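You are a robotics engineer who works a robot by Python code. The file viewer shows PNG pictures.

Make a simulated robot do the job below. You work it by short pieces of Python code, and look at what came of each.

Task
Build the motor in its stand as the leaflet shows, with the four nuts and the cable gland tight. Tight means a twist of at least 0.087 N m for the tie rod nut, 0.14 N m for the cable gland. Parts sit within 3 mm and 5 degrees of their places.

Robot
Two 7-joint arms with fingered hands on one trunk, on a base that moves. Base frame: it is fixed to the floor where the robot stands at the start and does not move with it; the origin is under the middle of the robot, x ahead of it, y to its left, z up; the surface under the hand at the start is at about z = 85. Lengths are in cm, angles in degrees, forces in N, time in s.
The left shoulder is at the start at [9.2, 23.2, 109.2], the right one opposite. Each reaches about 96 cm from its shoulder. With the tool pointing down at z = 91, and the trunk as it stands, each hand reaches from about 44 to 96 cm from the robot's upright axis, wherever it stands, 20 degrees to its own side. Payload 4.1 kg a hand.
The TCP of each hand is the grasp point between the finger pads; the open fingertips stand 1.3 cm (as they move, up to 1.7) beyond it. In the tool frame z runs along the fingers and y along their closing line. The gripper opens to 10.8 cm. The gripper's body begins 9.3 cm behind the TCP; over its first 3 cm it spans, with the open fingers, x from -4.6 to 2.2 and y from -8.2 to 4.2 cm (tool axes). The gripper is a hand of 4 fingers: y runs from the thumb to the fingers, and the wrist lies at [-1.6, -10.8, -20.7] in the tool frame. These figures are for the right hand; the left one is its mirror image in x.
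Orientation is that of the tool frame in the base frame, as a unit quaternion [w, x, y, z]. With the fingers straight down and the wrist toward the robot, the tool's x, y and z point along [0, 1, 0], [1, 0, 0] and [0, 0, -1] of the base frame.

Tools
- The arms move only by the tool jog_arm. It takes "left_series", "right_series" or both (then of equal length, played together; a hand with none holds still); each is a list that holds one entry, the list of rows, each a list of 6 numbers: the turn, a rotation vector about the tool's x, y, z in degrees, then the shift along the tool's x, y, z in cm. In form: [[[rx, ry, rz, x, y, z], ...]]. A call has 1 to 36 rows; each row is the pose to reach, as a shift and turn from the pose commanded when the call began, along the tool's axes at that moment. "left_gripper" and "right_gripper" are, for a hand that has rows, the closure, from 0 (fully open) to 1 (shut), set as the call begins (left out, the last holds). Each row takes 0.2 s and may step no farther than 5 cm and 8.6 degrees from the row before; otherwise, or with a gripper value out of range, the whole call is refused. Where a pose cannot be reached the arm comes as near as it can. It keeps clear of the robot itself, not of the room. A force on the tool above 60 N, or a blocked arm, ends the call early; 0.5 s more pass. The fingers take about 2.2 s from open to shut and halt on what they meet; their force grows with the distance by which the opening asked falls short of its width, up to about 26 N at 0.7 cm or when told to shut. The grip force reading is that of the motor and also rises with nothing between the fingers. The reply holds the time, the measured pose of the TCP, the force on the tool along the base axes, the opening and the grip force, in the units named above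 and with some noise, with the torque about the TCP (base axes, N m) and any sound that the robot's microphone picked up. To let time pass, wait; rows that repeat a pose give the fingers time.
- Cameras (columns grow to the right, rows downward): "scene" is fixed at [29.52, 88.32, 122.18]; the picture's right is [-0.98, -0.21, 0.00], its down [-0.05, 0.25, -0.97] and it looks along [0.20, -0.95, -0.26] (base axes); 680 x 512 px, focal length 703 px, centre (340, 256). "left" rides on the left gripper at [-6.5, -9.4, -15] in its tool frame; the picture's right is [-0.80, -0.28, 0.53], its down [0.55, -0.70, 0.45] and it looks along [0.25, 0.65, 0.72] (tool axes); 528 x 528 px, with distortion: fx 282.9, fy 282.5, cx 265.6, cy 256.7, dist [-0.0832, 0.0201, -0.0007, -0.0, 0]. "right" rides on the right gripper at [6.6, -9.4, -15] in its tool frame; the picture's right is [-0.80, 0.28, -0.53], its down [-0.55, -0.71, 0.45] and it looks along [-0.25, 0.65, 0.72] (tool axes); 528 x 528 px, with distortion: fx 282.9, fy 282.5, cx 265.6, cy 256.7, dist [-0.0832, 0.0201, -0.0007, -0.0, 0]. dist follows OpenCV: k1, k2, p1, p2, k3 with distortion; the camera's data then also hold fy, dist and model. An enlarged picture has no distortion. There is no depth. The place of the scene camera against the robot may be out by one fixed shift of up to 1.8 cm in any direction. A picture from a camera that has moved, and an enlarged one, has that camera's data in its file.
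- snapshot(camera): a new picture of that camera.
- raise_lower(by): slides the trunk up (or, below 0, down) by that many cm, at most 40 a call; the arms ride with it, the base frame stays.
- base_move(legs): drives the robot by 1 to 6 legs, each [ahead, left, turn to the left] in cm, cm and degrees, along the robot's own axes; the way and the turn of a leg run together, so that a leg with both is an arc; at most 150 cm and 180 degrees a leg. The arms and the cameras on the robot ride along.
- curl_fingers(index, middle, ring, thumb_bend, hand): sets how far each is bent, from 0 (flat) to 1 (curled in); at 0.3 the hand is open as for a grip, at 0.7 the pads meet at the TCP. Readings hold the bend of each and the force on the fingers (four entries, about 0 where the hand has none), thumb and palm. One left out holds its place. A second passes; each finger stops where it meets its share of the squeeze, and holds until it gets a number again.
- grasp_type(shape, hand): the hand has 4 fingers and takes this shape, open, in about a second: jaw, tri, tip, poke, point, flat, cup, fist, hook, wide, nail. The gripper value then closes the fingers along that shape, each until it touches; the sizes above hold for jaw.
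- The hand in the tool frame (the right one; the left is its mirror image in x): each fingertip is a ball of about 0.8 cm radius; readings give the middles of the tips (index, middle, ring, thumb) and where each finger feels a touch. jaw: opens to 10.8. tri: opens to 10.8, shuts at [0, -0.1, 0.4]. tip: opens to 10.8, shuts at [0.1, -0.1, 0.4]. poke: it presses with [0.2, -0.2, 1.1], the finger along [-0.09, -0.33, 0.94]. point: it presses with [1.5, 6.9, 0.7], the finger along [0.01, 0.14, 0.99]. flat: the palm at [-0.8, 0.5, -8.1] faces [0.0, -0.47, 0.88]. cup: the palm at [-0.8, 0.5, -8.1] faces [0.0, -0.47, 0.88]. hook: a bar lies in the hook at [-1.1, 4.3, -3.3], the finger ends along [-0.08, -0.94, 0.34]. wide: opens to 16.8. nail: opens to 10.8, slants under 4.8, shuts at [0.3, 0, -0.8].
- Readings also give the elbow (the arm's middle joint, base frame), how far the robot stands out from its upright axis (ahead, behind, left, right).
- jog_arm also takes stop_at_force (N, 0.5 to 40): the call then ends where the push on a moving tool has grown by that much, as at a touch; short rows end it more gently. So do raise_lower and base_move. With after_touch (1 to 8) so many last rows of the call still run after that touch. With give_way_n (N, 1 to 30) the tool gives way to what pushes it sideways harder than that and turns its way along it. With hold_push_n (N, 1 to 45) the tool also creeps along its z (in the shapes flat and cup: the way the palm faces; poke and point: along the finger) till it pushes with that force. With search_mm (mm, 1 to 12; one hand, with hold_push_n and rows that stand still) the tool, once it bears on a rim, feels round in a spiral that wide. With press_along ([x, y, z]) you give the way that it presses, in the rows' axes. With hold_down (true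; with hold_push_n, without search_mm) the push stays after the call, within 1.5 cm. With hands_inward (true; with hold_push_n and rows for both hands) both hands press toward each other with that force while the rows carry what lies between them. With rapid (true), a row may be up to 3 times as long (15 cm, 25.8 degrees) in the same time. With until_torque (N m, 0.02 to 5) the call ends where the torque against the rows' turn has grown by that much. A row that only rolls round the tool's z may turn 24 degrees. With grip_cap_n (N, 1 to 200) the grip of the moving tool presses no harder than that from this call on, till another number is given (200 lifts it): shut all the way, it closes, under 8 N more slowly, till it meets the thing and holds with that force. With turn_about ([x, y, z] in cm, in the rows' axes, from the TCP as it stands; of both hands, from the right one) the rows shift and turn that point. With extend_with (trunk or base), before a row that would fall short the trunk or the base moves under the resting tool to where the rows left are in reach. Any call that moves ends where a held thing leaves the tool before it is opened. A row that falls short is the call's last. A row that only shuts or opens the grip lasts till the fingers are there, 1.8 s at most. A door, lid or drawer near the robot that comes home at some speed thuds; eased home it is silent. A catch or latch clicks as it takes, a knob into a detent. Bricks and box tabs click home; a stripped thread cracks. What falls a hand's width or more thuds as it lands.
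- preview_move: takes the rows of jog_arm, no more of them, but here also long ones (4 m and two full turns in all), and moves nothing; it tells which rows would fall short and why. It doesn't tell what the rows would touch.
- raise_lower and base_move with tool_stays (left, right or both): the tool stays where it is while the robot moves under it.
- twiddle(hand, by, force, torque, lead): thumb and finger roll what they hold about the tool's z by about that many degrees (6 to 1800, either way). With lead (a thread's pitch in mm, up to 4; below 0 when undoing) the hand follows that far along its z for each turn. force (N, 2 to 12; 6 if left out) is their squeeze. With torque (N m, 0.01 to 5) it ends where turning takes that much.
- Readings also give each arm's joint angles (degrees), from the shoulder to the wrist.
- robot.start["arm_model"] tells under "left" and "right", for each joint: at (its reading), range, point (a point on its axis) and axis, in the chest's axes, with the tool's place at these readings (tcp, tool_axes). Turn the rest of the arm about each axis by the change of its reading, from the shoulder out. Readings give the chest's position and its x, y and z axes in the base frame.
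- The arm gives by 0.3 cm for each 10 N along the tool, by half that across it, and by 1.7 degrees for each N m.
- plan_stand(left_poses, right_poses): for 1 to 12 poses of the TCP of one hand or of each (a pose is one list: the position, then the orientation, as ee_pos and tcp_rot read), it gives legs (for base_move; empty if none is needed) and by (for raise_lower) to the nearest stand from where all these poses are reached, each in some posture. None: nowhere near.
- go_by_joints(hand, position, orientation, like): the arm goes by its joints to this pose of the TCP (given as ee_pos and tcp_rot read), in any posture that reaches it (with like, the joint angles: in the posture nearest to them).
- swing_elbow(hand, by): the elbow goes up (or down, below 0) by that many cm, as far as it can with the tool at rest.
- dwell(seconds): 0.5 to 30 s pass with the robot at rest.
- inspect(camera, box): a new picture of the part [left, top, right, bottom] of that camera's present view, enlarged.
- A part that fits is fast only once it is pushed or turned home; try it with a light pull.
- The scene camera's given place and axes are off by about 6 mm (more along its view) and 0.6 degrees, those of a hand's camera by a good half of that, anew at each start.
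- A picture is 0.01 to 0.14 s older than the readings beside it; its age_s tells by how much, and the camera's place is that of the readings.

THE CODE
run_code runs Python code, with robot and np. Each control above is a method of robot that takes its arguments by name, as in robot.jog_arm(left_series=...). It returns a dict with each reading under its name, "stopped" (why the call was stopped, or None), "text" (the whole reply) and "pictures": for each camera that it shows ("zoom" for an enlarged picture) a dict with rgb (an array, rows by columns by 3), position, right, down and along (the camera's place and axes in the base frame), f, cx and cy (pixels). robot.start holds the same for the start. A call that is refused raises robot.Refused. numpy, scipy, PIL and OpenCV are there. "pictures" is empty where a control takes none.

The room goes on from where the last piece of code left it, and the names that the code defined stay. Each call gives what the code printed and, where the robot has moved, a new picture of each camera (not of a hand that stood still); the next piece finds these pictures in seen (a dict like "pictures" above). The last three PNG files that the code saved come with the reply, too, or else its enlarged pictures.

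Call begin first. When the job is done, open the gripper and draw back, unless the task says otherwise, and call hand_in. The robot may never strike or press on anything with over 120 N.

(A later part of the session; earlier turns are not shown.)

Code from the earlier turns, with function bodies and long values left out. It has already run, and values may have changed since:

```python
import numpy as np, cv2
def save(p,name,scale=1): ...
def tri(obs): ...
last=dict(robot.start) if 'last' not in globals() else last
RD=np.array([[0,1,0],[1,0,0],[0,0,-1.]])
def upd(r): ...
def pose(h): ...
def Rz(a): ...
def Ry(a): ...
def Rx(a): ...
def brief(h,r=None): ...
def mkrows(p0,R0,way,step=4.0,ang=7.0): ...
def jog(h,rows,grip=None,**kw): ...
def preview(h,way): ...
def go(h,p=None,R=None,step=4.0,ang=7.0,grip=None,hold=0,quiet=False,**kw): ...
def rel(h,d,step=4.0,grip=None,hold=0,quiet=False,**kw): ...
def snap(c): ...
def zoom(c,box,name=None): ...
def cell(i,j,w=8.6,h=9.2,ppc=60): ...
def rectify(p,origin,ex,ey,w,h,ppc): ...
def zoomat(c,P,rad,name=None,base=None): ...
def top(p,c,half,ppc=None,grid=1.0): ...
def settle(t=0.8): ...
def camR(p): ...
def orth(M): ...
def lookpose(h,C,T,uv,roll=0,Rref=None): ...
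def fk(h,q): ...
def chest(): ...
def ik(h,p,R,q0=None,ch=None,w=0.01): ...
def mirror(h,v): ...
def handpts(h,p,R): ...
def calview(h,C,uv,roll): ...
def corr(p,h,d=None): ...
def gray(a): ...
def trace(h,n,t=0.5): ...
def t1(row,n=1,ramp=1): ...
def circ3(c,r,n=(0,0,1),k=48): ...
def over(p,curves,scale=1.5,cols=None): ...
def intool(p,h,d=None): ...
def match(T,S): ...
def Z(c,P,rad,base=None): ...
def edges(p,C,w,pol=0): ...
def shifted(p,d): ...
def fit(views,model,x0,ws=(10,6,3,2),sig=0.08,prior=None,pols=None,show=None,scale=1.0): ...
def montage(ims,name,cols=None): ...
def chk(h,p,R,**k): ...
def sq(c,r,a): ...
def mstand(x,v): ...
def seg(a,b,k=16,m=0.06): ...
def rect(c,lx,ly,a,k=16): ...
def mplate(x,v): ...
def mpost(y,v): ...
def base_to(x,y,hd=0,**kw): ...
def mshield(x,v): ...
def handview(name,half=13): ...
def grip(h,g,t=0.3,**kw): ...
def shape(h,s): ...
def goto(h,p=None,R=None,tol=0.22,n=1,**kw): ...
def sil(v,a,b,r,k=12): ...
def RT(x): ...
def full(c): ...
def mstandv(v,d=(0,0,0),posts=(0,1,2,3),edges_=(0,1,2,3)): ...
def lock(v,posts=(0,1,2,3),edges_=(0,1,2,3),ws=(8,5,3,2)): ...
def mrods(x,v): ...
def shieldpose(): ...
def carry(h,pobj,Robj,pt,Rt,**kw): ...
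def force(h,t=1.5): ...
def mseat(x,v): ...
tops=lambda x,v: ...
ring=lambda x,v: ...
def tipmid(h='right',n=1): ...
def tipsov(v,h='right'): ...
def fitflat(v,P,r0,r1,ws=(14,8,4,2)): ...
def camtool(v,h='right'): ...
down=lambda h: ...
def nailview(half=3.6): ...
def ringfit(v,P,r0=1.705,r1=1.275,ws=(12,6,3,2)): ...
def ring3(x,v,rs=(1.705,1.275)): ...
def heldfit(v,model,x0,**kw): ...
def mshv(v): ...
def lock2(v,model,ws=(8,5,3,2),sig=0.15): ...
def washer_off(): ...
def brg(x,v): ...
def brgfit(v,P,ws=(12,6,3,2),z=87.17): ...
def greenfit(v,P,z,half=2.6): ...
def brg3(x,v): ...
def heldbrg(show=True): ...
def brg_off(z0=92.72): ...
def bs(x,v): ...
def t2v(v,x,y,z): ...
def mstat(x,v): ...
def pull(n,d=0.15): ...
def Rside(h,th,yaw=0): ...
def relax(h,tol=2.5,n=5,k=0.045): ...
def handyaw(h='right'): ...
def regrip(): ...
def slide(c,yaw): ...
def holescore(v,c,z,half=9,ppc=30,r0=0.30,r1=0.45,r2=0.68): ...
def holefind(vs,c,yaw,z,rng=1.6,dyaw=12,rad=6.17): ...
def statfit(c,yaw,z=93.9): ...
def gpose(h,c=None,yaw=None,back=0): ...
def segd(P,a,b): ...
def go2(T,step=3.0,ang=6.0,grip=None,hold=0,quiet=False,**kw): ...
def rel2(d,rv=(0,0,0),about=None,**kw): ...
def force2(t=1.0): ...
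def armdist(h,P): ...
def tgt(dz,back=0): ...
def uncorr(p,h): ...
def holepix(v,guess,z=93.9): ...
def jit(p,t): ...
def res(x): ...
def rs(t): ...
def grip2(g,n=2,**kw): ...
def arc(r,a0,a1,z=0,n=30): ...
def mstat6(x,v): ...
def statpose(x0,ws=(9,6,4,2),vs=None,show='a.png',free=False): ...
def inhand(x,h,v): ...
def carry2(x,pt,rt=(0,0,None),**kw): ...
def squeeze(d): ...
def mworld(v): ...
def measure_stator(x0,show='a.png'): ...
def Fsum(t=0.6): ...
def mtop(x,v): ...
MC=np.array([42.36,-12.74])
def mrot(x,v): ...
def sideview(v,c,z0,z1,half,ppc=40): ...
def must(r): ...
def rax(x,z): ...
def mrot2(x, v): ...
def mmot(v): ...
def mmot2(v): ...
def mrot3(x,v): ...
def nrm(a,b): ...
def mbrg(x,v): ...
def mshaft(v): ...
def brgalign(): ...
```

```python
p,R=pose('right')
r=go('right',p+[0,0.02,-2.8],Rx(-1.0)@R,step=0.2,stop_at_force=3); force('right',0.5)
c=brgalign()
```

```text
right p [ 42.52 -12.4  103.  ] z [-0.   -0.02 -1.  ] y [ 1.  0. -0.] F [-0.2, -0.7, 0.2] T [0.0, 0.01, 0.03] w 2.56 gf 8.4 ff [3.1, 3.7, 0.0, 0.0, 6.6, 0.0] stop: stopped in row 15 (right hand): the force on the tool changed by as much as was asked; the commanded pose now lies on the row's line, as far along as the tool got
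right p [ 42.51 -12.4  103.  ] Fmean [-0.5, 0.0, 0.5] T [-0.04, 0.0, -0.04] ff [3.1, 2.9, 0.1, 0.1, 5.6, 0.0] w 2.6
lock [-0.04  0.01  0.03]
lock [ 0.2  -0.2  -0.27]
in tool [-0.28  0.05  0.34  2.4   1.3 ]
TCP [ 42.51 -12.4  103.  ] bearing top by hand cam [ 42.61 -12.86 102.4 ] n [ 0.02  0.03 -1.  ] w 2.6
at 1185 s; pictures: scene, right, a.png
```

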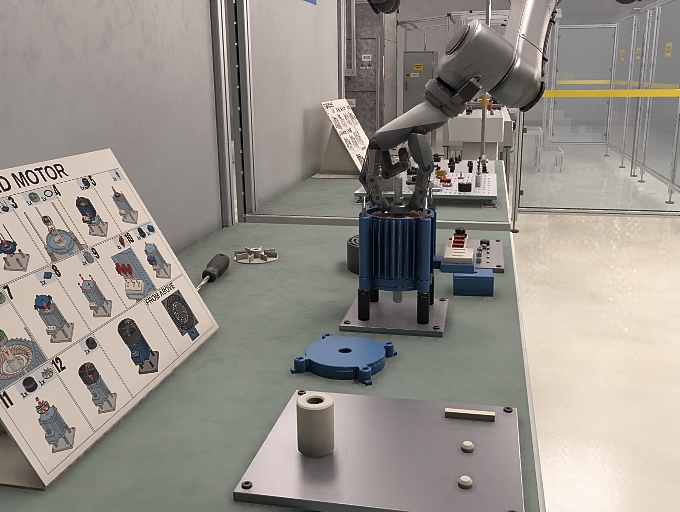

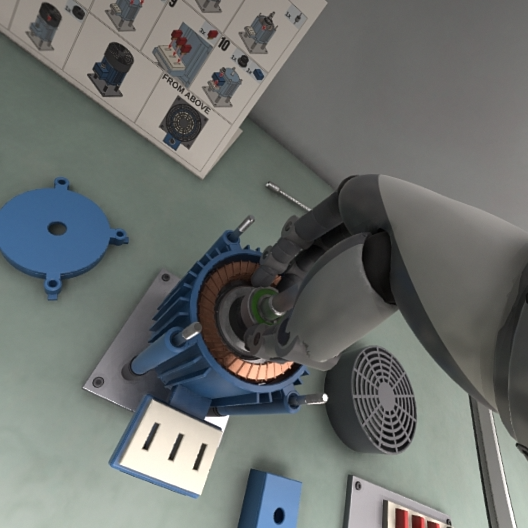

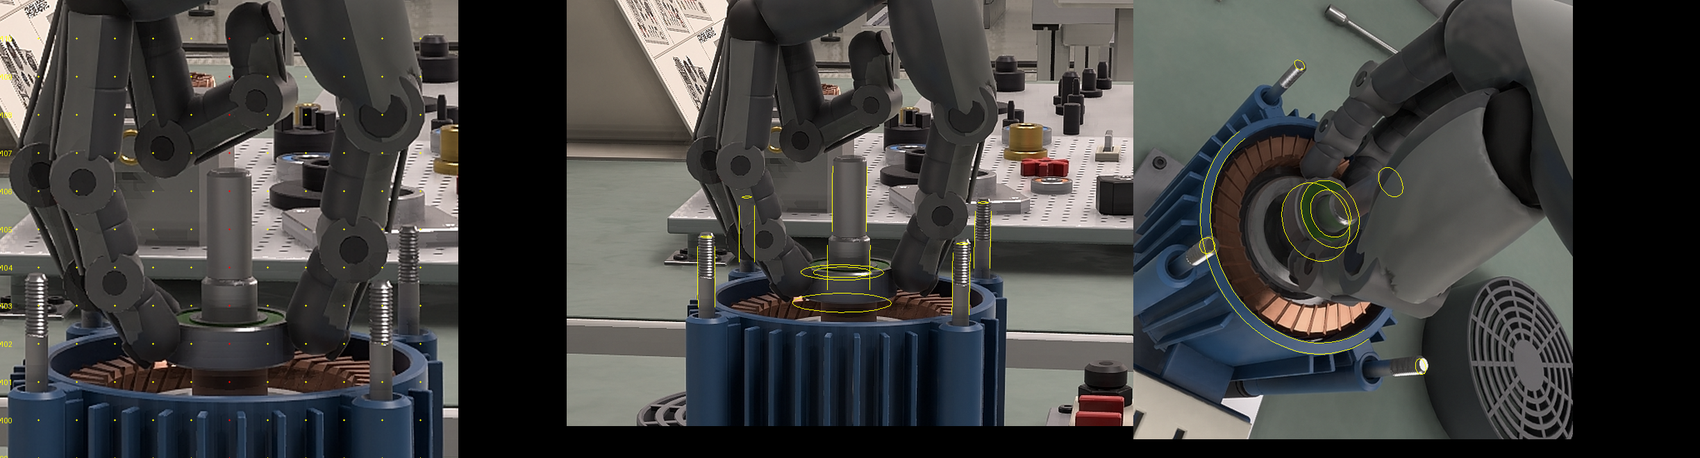

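```python
r=jog('right',[[0]*6]*4,grip=0.58); print(r['right_gripper_width'],r['stopped'])
must(rel('right',[0,0,3],step=0.6,stop_at_force=5))
must(go('right',[MC[0],MC[1],119],RD,step=2)); settle(0.5)
vs=Z('scene',[MC[0],MC[1],103.5],5); vr=Z('right',[MC[0],MC[1],102],6)
montage([sideview(lock2(vs,mshaft),MC,100,107.5,6,80),vr['rgb']],'a.png')
```

```text
4.52 None
right p [ 42.37 -12.46 105.9 ] z [-0.   -0.02 -1.  ] y [ 1.  0. -0.] F [-0.8, -0.3, 0.8] T [-0.02, -0.01, 0.01] w 4.41 gf 0.0 ff [0.0, 0.0, 0.0, 0.0, 0.0, 0.0] stop: None
right p [ 42.46 -12.65 118.81] z [ 0. -0. -1.] y [ 1.   -0.01  0.  ] F [-0.8, -0.2, 0.0] T [-0.01, -0.01, 0.03] w 4.41 gf 0.1 ff [0.1, 0.0, 0.1, 0.0, 0.1, 0.1] stop: None
lock [-0.04  0.02  0.04]
at 1191 s; pictures: scene, right, a.png
```

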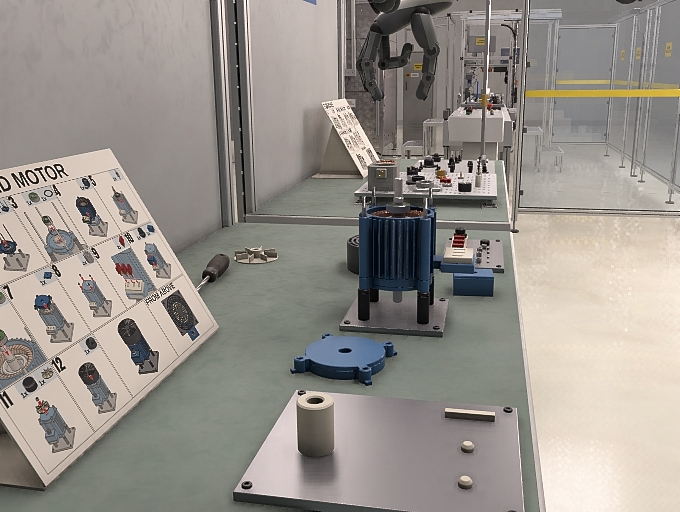

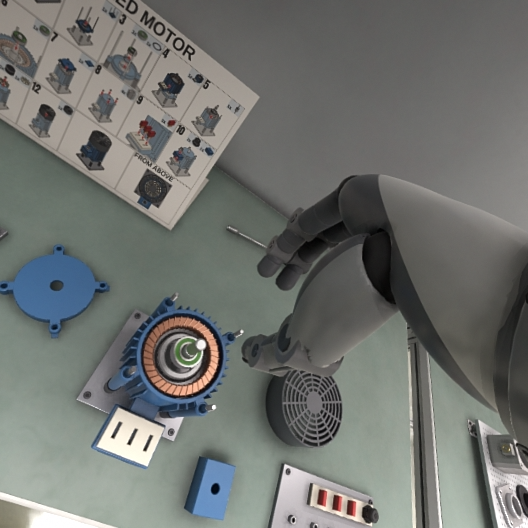

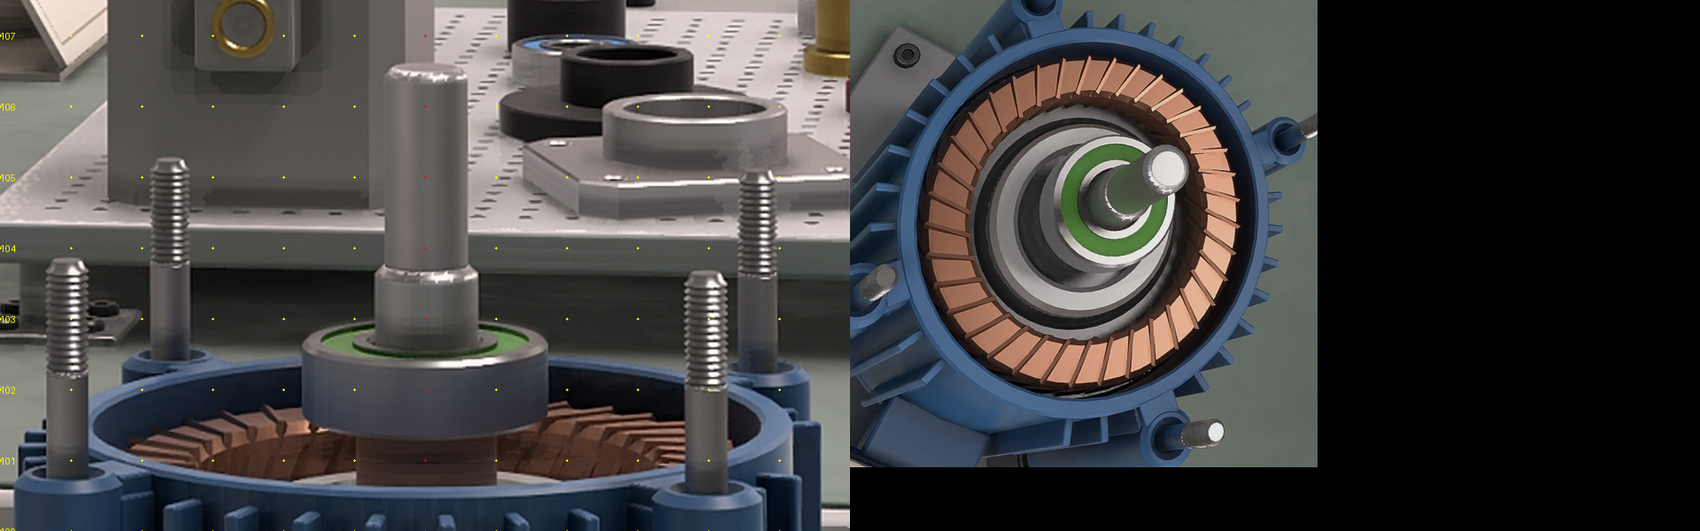

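```python
shape('right','wide'); grip('right',0.25)
must(go('right',[46,2,118],RD,step=3)); must(go('right',[46,3,108],RD,step=2)); settle(0.5)
SH=np.array([46,6,86.8])
vr=Z('right',SH,9); vs=Z('scene',SH,9)
montage([top(vr,SH,9),vr['rgb'],sideview(vs,SH,82,92,9,40)],'a.png',2)
for k in ('right',):
    v=full('right'); save(v,'r.png',1.5)
```

```text
grip 0.25 w 12.6 gf 0.1 ff [0.1, 0.0, 0.0, 0.1, 0.0, 0.1] tips [[0.86, 6.96, -0.02], [-0.97, 7.11, -0.06], [-2.74, 7.17, -0.48], [-0.76, -6.98, -0.43]] F [0.8, -0.5, -0.3]
right p [ 45.83   1.85 118.17] z [-0. -0. -1.] y [ 1. -0. -0.] F [-1.0, -0.1, 0.1] T [0.0, -0.01, -0.04] w 12.6 gf 0.0 ff [0.0, 0.0, 0.0, 0.1, 0.1, 0.0] stop: None
right p [ 45.97   3.22 108.16] z [-0. -0. -1.] y [ 1. -0. -0.] F [-0.6, 0.3, -1.2] T [-0.03, -0.02, 0.0] w 12.6 gf 0.1 ff [0.0, 0.1, 0.0, 0.0, 0.1, 0.0] stop: None
at 1199 s; pictures: scene, right, a.png, r.png
```

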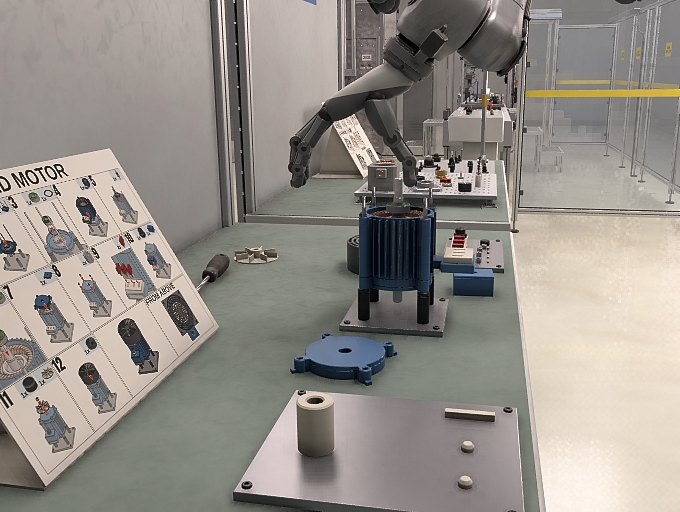

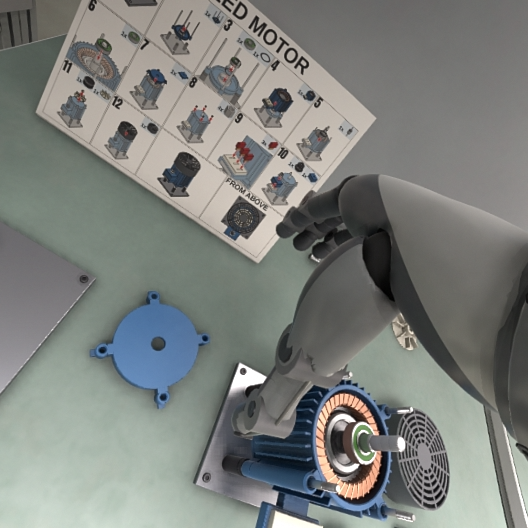

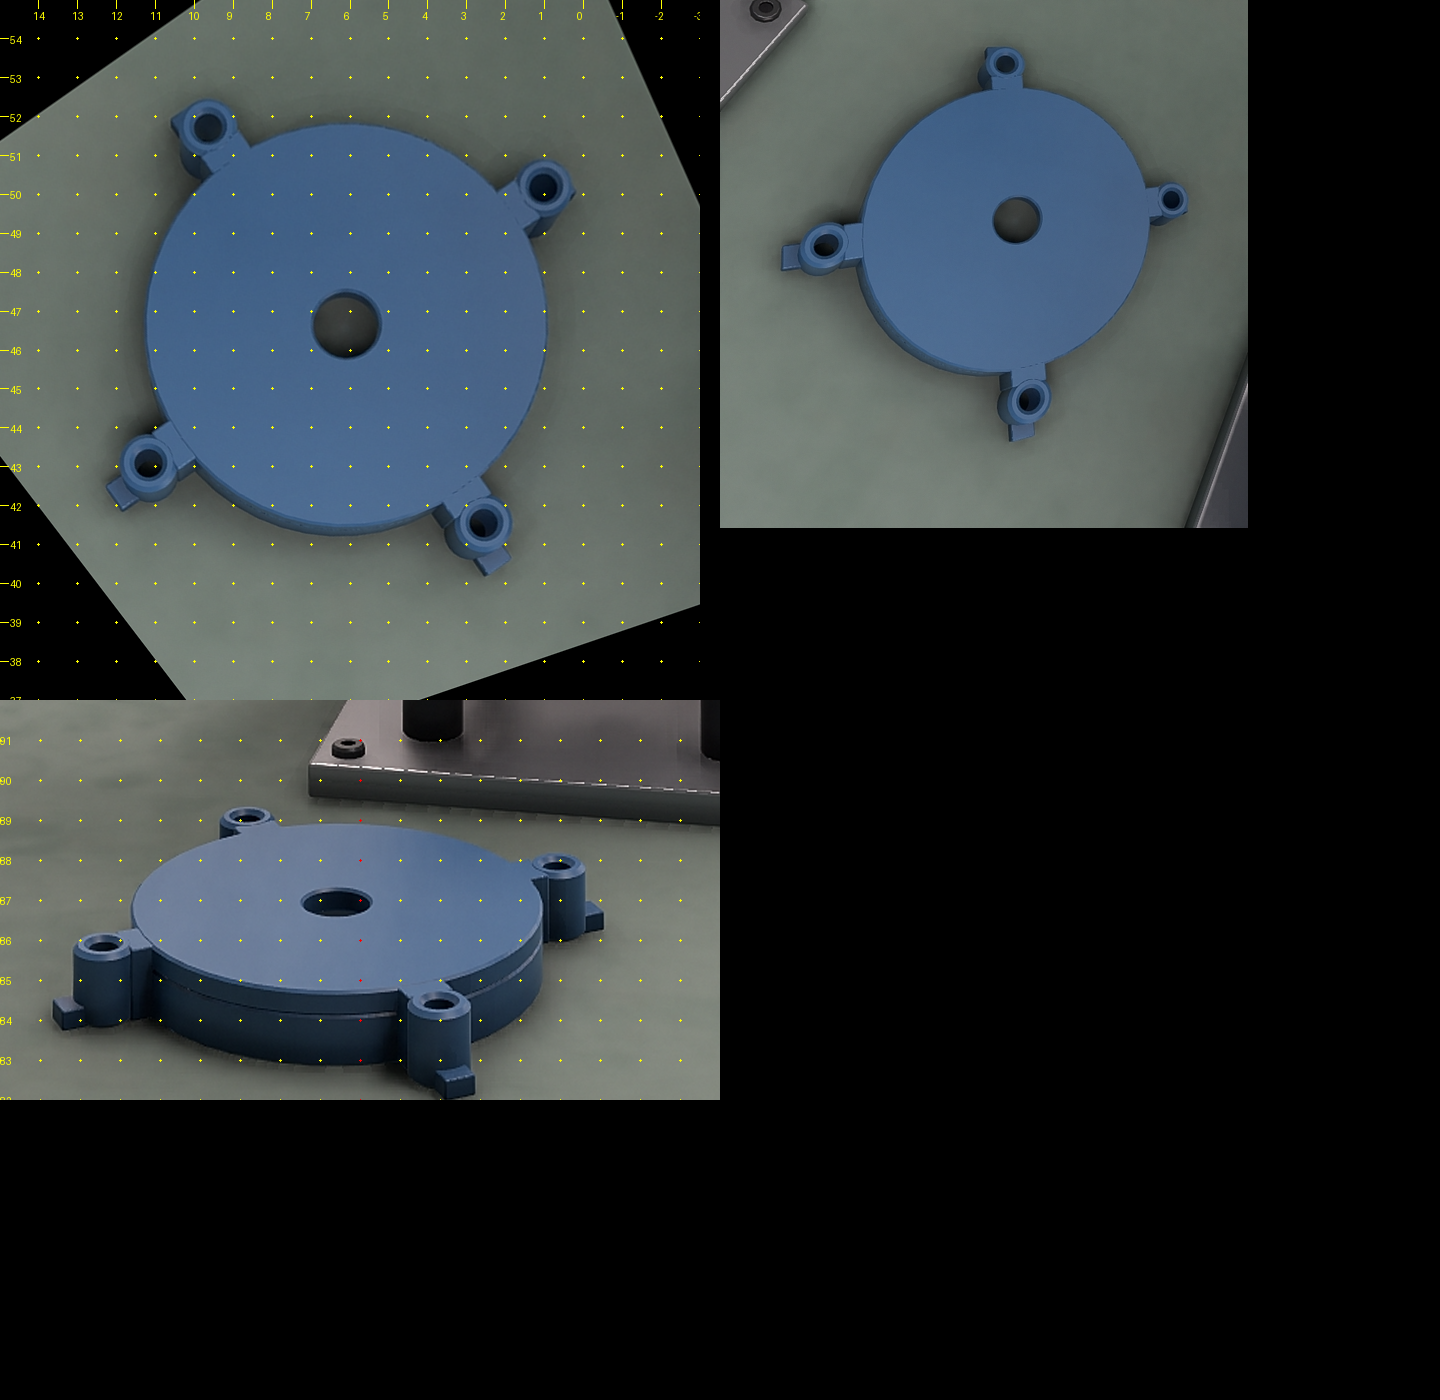

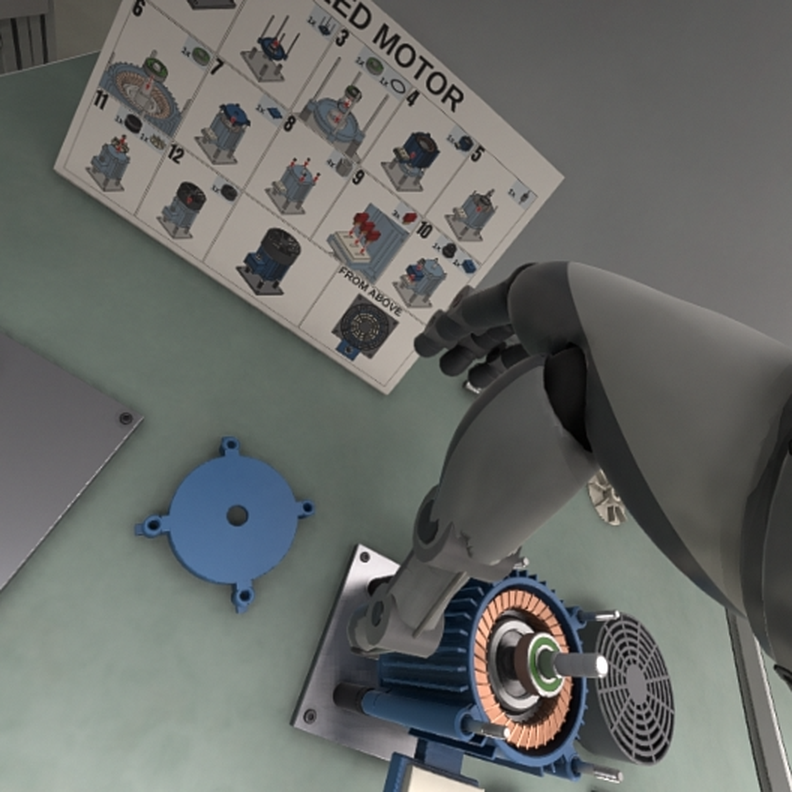

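```python
def mshield(x,v=None,n=(0,0,1)):
    c=[circ3(x[:3],5.1,n),circ3(x[:3],0.87,n,k=16)]
    for k in range(4):
        a=np.radians(x[3]+45+90*k); c.append(circ3(np.array(x[:3])+6.17*np.array([np.cos(a),np.sin(a),0]),0.36,n,k=12))
    return c
x=fit([vr,vs],mshield,[46.63,6.08,86.95,-10],ws=(6,4,3,2),sig=0.1,show='b.png'); print(x,fit.shifts)
SH=x[:3].copy(); SHyaw=x[3]
Rp=Rz(SHyaw-0.3)@RD
pp=SH-Rp@np.array([-0.9,0,0]); pp[2]=86.2
print(pp,chk('right',pp,Rp))
```

```text
[ 46.56   6.13  86.96 -10.11] [[-0.03  0.01 -0.  ]
 [ 0.03 -0.01  0.  ]]
chk [46.73  7.02 86.2 ] q [ 67.  11. -86.  71.  32. -73.  99.] e0.00 m34 minz 85.0 elbow [ 20. -22. 115.]
[46.73  7.02 86.2 ] True
at 1199 s; pictures: b.png
```

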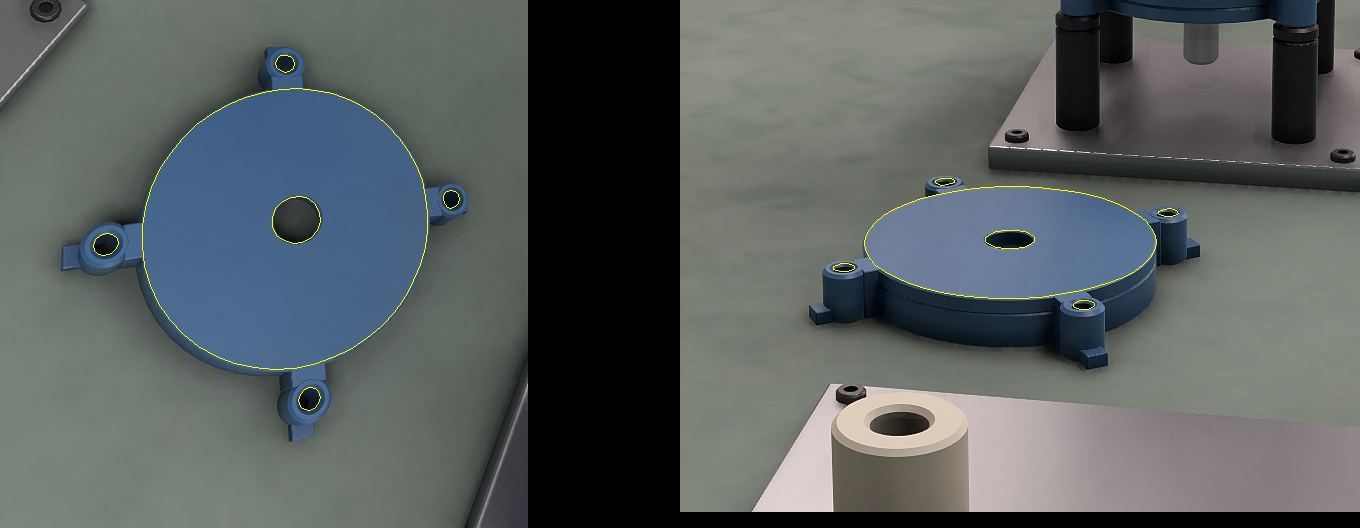

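```python
base_to(-22,13,0)
print(chk('right',pp,Rp))
must(go('right',pp+[0,0,12],Rp,step=3)); grip('right',0.27)
must(go('right',pp+[0,0,3.2],Rp,step=2)); settle(0.6)
def shin(z=None):
    vr=Z('right',SH if z is None else z,8.5); return vr
vr=shin(); pc,Rc=camtool(vr)
x=fit([vr],lambda x,v:mshield([x[0],x[1],SH[2],x[2]]),[SH[0],SH[1],SHyaw],ws=(6,4,3,2),sig=0.001); print(x,'in tool',Rc.T@(np.r_[x[:2],SH[2]]-pc), pose('right')[0])
vs=Z('scene',SH+[0,0,1],10)
montage([over(vr,mshield([x[0],x[1],SH[2],x[2]]),1.2),vs['rgb']],'a.png')
```

```text
base [-22.14, 13.07, 0.0] None
chk [46.73  7.02 86.2 ] q [ 59.  31. -83.  91.  26. -73.  97.] e0.00 m42 minz 85.0 elbow [ 20. -22. 114.]
True
right p [46.51  7.07 98.3 ] z [-0. -0. -1.] y [ 0.98 -0.18 -0.  ] F [0.1, -0.2, -0.9] T [0.03, -0.02, 0.0] w 12.6 gf 0.1 ff [0.0, 0.0, 0.0, 0.0, 0.1, 0.1] stop: None
grip 0.27 w 12.21 gf 0.0 ff [0.0, 0.1, 0.0, 0.0, 0.0, 0.1] tips [[0.88, 6.92, 0.02], [-0.96, 6.83, -0.01], [-2.73, 6.98, -0.41], [-0.81, -6.77, -0.26]] F [-1.4, 1.0, 0.2]
right p [46.91  6.96 89.2 ] z [ 0.  0. -1.] y [ 0.98 -0.18  0.  ] F [-0.2, 0.4, -0.3] T [0.02, 0.02, 0.01] w 12.18 gf 0.0 ff [0.0, 0.1, 0.1, 0.0, 0.0, 0.0] stop: None
[ 46.4    6.12 -10.04] in tool [-0.86 -0.21  2.22] [46.88  6.95 89.23]
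at 1206 s; pictures: scene, right, left, a.png
```

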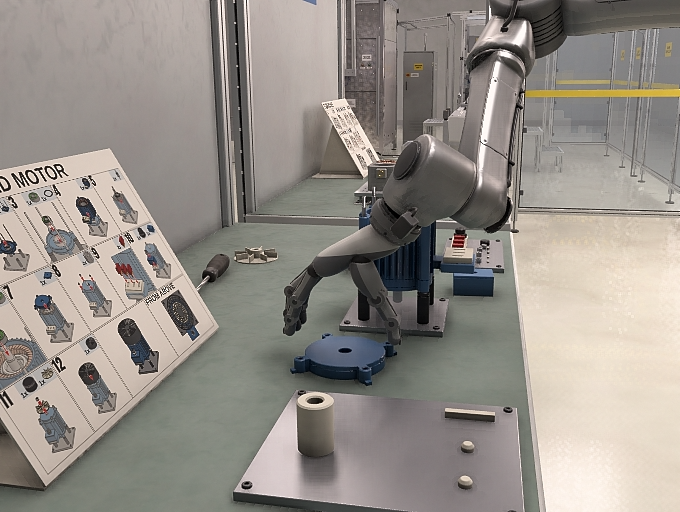

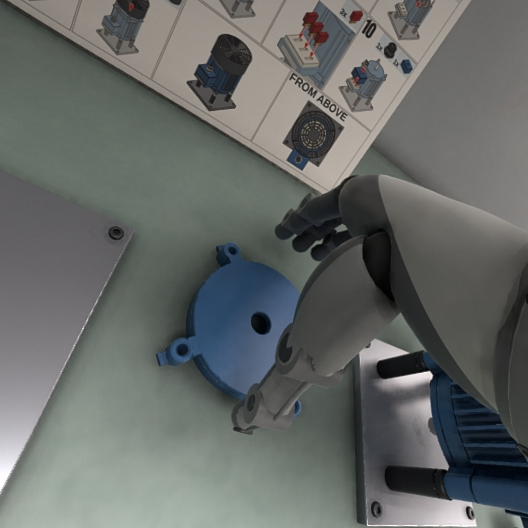

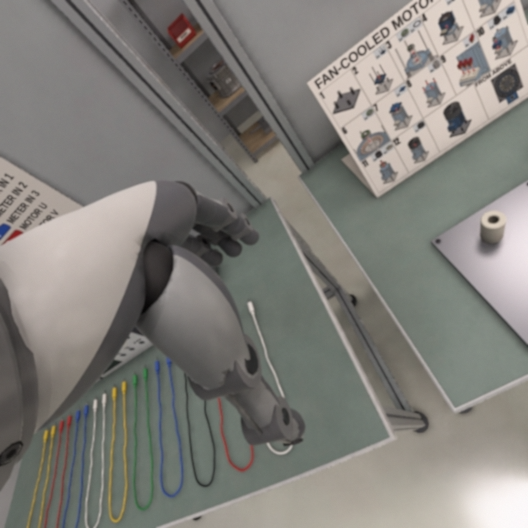

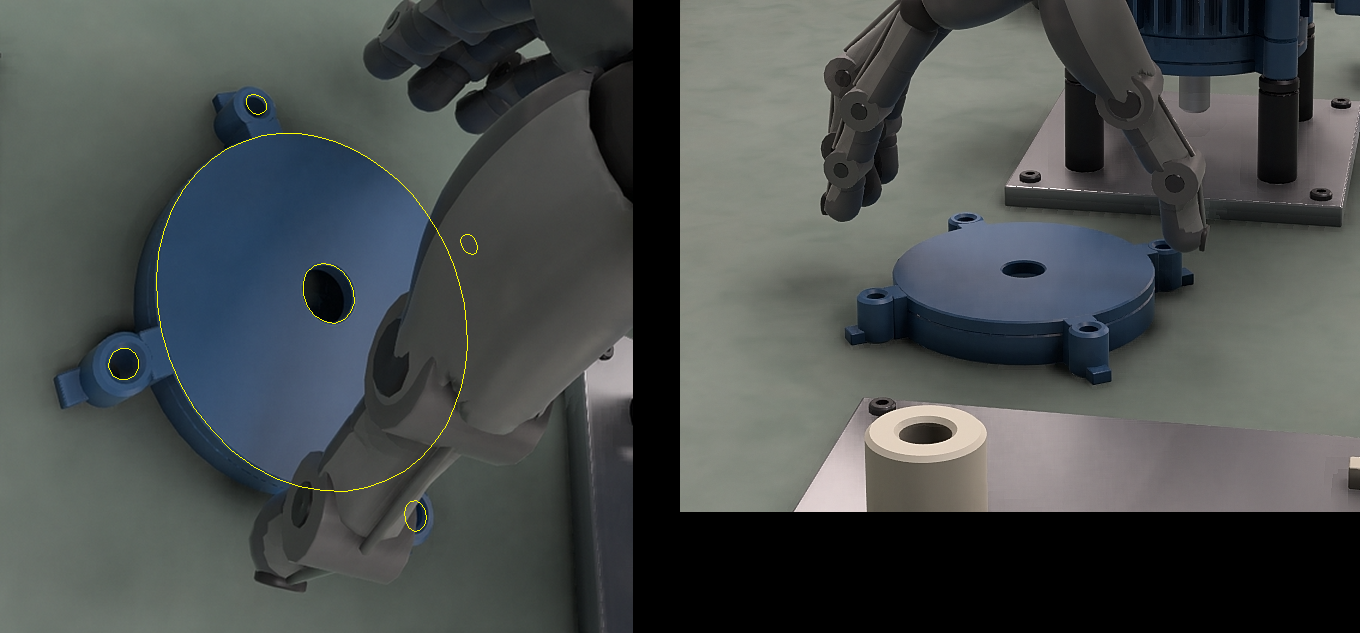

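```python
d=Rp@np.array([0.05,-0.2,0]); must(rel('right',d+[0,0,-0.6],step=0.5)); grip('right',0.31)
r=rel('right',[0,0,-2.8],step=0.2,stop_at_force=2.5); force('right',0.5)
must(rel('right',[0,0,0.12],step=0.2))
r=jog('right',[[0]*6]*8,grip=1.0,grip_cap_n=14); force('right',0.8); print(last['right_fingertips'],last['right_touch'])
vr=shin(); vs=Z('scene',SH+[0,0,1],10)
montage([vr['rgb'],vs['rgb']],'a.png')
```

```text
right p [46.73  7.1  88.78] z [ 0.  0. -1.] y [ 0.98 -0.18  0.  ] F [0.1, -1.1, 0.1] T [0.0, -0.02, 0.02] w 12.18 gf 0.1 ff [0.0, 0.1, 0.0, 0.0, 0.0, 0.1] stop: None
grip 0.31 w 11.64 gf 0.0 ff [0.0, 0.1, 0.1, 0.0, 0.1, 0.0] tips [[0.94, 6.47, 0.11], [-1.03, 6.62, 0.18], [-2.64, 6.73, -0.22], [-0.8, -6.55, -0.03]] F [0.3, 0.1, 0.2]
right p [46.7   6.9  86.06] z [ 0.  0. -1.] y [ 0.98 -0.18  0.  ] F [-0.8, 0.1, 1.3] T [-0.03, -0.09, -0.04] w 11.65 gf 0.0 ff [0.1, 1.4, 0.0, 0.0, 0.0, 0.1] stop: None
right p [46.69  6.9  86.05] Fmean [-0.7, 0.1, 1.6] T [-0.01, -0.1, 0.0] ff [0.1, 1.6, 0.0, 0.0, 0.0, 0.1] w 11.66
right p [46.75  6.91 86.06] z [ 0.    0.01 -1.  ] y [ 0.98 -0.18  0.  ] F [0.4, -1.2, 0.4] T [-0.02, -0.06, 0.0] w 11.66 gf 0.1 ff [0.0, 0.6, 0.1, 0.1, 0.1, 0.0] stop: None
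right p [46.88  7.04 86.07] Fmean [0.6, 0.8, 3.7] T [-0.13, -0.3, -0.04] ff [5.5, 6.9, 1.8, 0.1, 11.4, 0.1] w 10.12
[[0.95, 5.43, 0.52], [-1.0, 5.67, 0.34], [-2.88, 5.44, 0.03], [-0.64, -5.88, 0.3]] [[0.69, 4.92, 0.29], [-1.11, 5.46, 0.72], [-2.48, 4.96, 0.09], [-0.85, -5.21, -0.44]]
at 1217 s; pictures: scene, right, a.png
```

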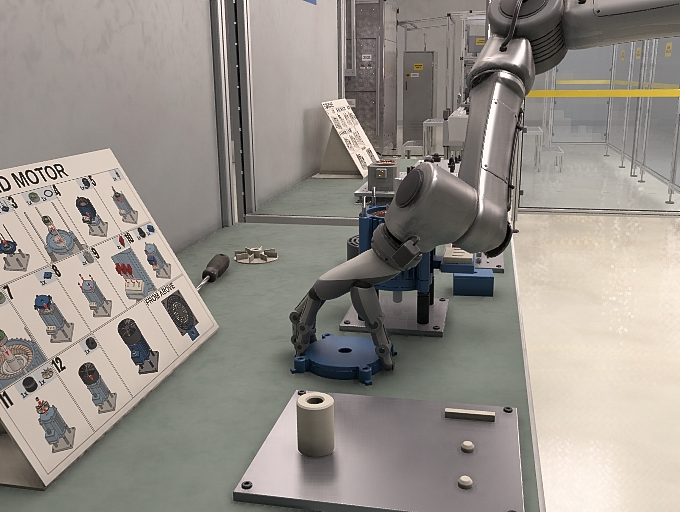

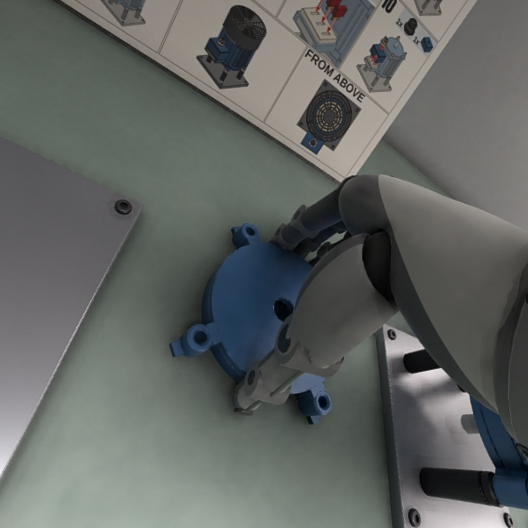

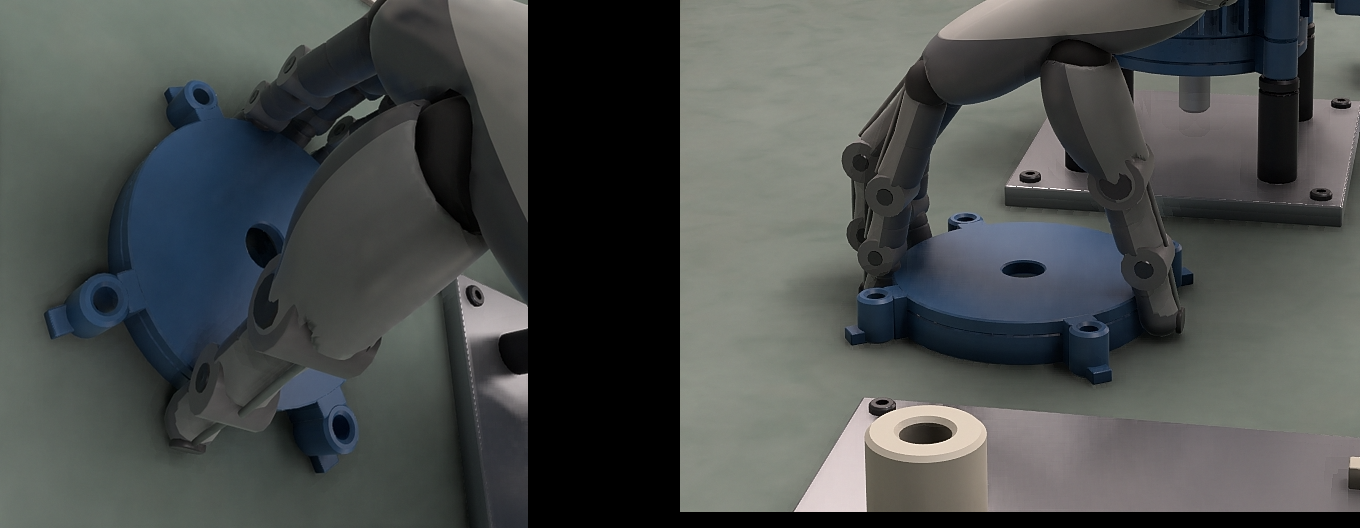

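```python
must(rel('right',[0,0,3.0],step=0.3)); force('right',1.0); print(last['right_fingertips'],last['right_touch'])
def basis(a,b,up=1):
    n=nrm(a,b)*up; e1=np.array([1.,0,0]); e1=e1-n*(e1@n); e1/=np.linalg.norm(e1); return n,e1,np.cross(n,e1)
def mshield2(x,v=None,lugs=(0,1,2,3)):
    n,e1,e2=basis(x[4],x[5]); c0=np.array(x[:3])
    c=[circ3(c0,5.1,n,k=72),circ3(c0,0.87,n,k=16)]
    for k in lugs:
        a=np.radians(x[3]+45+90*k); c.append(circ3(c0+6.17*(e1*np.cos(a)+e2*np.sin(a)),0.36,n,k=12))
    return c
p,R=pose('right'); c0=p+R@np.array([-0.85,-0.1,-0.9])
vr=Z('right',c0,8.5); vs=Z('scene',c0,8.5)
x=fit([vr,vs],mshield2,[c0[0],c0[1],c0[2],-10,0,0],ws=(10,6,4,3,2),sig=0.1,show='b.png'); print(x,fit.shifts)
pc,Rc=camtool(vr); print('in tool',Rc.T@(x[:3]-pc-fit.shifts[0]))
```

```text
right p [46.78  6.9  89.01] z [ 0.    0.01 -1.  ] y [ 0.98 -0.18 -0.  ] F [0.7, 0.1, -3.1] T [0.04, -0.01, 0.0] w 9.92 gf 14.1 ff [4.9, 4.6, 1.6, 0.0, 11.0, 0.0] stop: None
right p [46.78  6.9  89.  ] Fmean [0.0, -0.2, -2.3] T [0.02, -0.01, 0.02] ff [5.4, 4.6, 1.8, 0.1, 10.9, 0.0] w 9.9
[[0.84, 5.29, 0.43], [-0.93, 5.58, 0.46], [-2.71, 5.24, -0.04], [-0.7, -5.9, 0.21]] [[0.65, 4.8, 0.34], [-0.89, 5.09, 0.37], [-2.53, 4.83, 0.45], [-0.75, -5.18, -0.12]]
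[46.49  5.79 89.58 -9.4  -0.31 -2.98] [[-0.01 -0.01  0.02]
 [ 0.01  0.01 -0.02]]
in tool [-1.04  0.03 -0.58]
at 1220 s; pictures: scene, right, b.png
```

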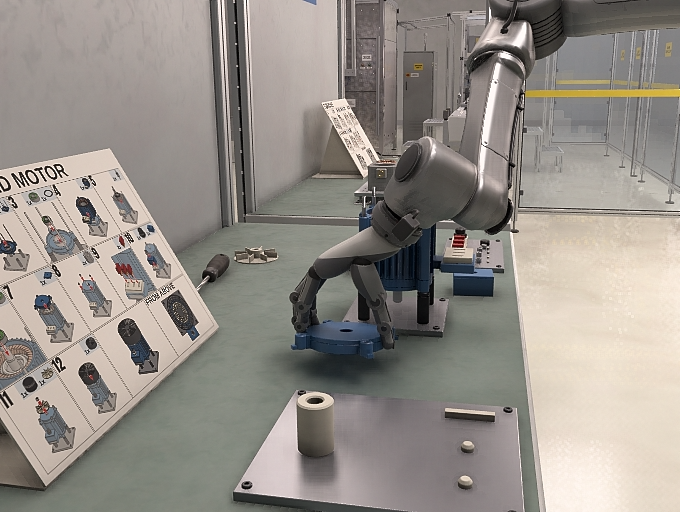

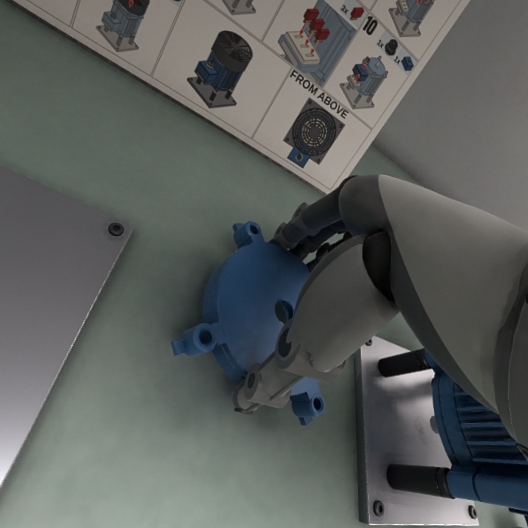

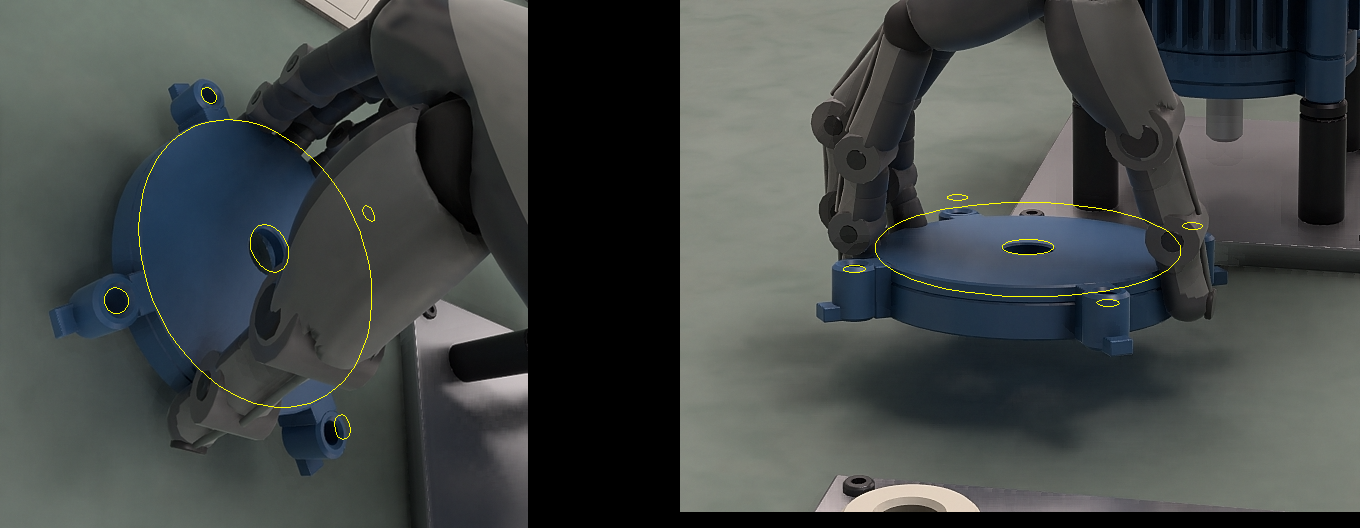

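```python
def shfit(x0,ws=(10,6,4,3,2)):
    p,R=pose('right'); c0=np.array(x0[:3])
    vr=Z('right',c0,8.5); vs=Z('scene',c0,8.5)
    x=fit([vr,vs],mshield2,x0,ws=ws,sig=0.1,show='b.png'); print(x,fit.shifts.ravel())
    pc,Rc=camtool(vr); n,e1,e2=basis(x[4],x[5]); print('in tool',Rc.T@(x[:3]-pc-fit.shifts[0]),Rc.T@n,'w',last['right_gripper_width'])
    return x
x=shfit([46.5,5.8,89.55,-9.4,0,-8])
settle(4); x=shfit(x)
```

```text
[46.39  5.9  89.52 -9.88  0.26 -7.49] [ 0.04 -0.01  0.06 -0.04  0.01 -0.06]
in tool [-0.96 -0.14 -0.48] [-0.12  0.03 -0.99] w 9.9
[46.37  5.93 89.53 -9.72  0.24 -8.21] [ 0.05 -0.01  0.05 -0.05  0.01 -0.05]
in tool [-0.93 -0.17 -0.5 ] [-0.13  0.03 -0.99] w 9.89
at 1224 s; pictures: scene, b.png
```

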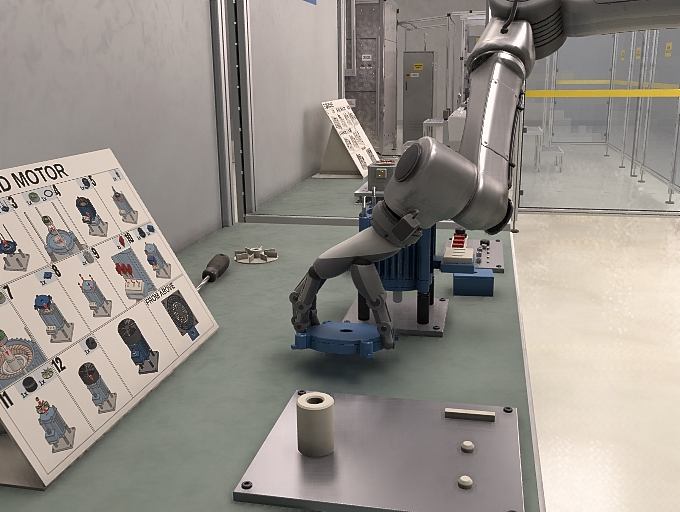

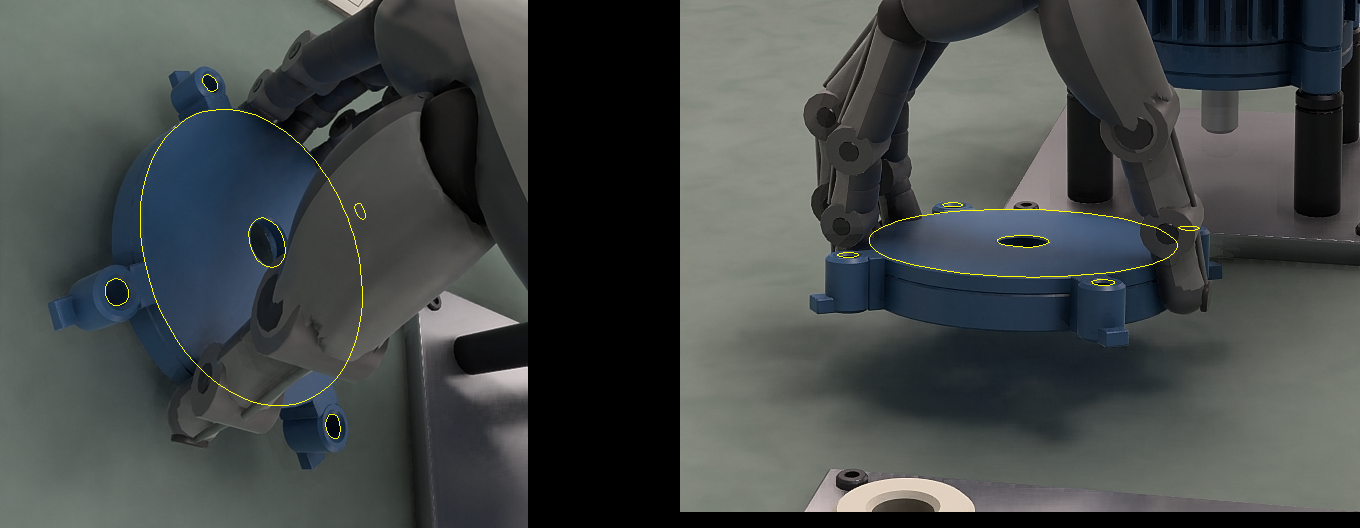

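```python
p,R=pose('right'); c=x[:3].copy()
Q=Rx(-7.5)
must(go('right',c+Q@(p-c)+[0.1,0.2,-1.5],Q@R,step=0.6,ang=2.5))
r=rel('right',[0,0,-1.6],step=0.15,stop_at_force=3); force('right',0.5)
r=jog('right',[[0]*6]*4,grip=0.28); print(r['right_gripper_width'])
must(rel('right',[0,0,3],step=0.6,stop_at_force=4))
Rq=Rz(-10.4)@Rx(6.5)@RD
must(go('right',[46.7,7,90.5],Rq,step=1,ang=4)); settle(0.5)
x=shfit([46.5,6.1,86.96,-10,0,0])
```

```text
right p [46.81  6.98 87.44] z [ 0.   -0.13 -0.99] y [ 0.98 -0.18  0.03] F [0.1, 0.1, -3.0] T [0.02, 0.03, 0.04] w 9.89 gf 14.2 ff [5.2, 4.4, 1.4, 0.0, 10.1, 0.1] stop: None
right p [46.96  7.06 86.22] z [ 0.01 -0.13 -0.99] y [ 0.98 -0.18  0.03] F [0.3, 0.1, -1.9] T [-0.02, -0.03, -0.01] w 9.8 gf 14.0 ff [5.7, 5.4, 1.7, 0.0, 11.9, 0.1] stop: stopped in row 10 (right hand): the force on the tool changed by as much as was asked; the commanded pose now lies on the row's line, as far along as the tool got
right p [46.97  7.09 86.3 ] Fmean [0.2, -0.3, -1.4] T [0.0, -0.03, -0.02] ff [5.8, 5.5, 1.6, 0.0, 12.1, 0.1] w 9.81
11.95
right p [46.87  7.2  89.2 ] z [ 0.   -0.13 -0.99] y [ 0.98 -0.18  0.03] F [-0.7, 0.0, 0.4] T [0.0, -0.01, 0.0] w 11.95 gf 0.1 ff [0.0, 0.1, 0.1, 0.0, 0.0, 0.0] stop: None
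right p [46.67  7.04 90.77] z [ 0.02  0.11 -0.99] y [ 0.98 -0.18  0.  ] F [0.0, 0.4, -0.1] T [-0.01, 0.01, 0.02] w 11.95 gf 0.2 ff [0.0, 0.0, 0.1, 0.0, 0.0, 0.0] stop: None
[46.42  6.25 86.96 -9.05 -0.04  0.46] [ 0.05  0.05 -0.01 -0.05 -0.05  0.01]
in tool [-1.1  -0.15  3.49] [ 0.12 -0.   -0.99] w 11.95
at 1234 s; pictures: scene, right, b.png
```

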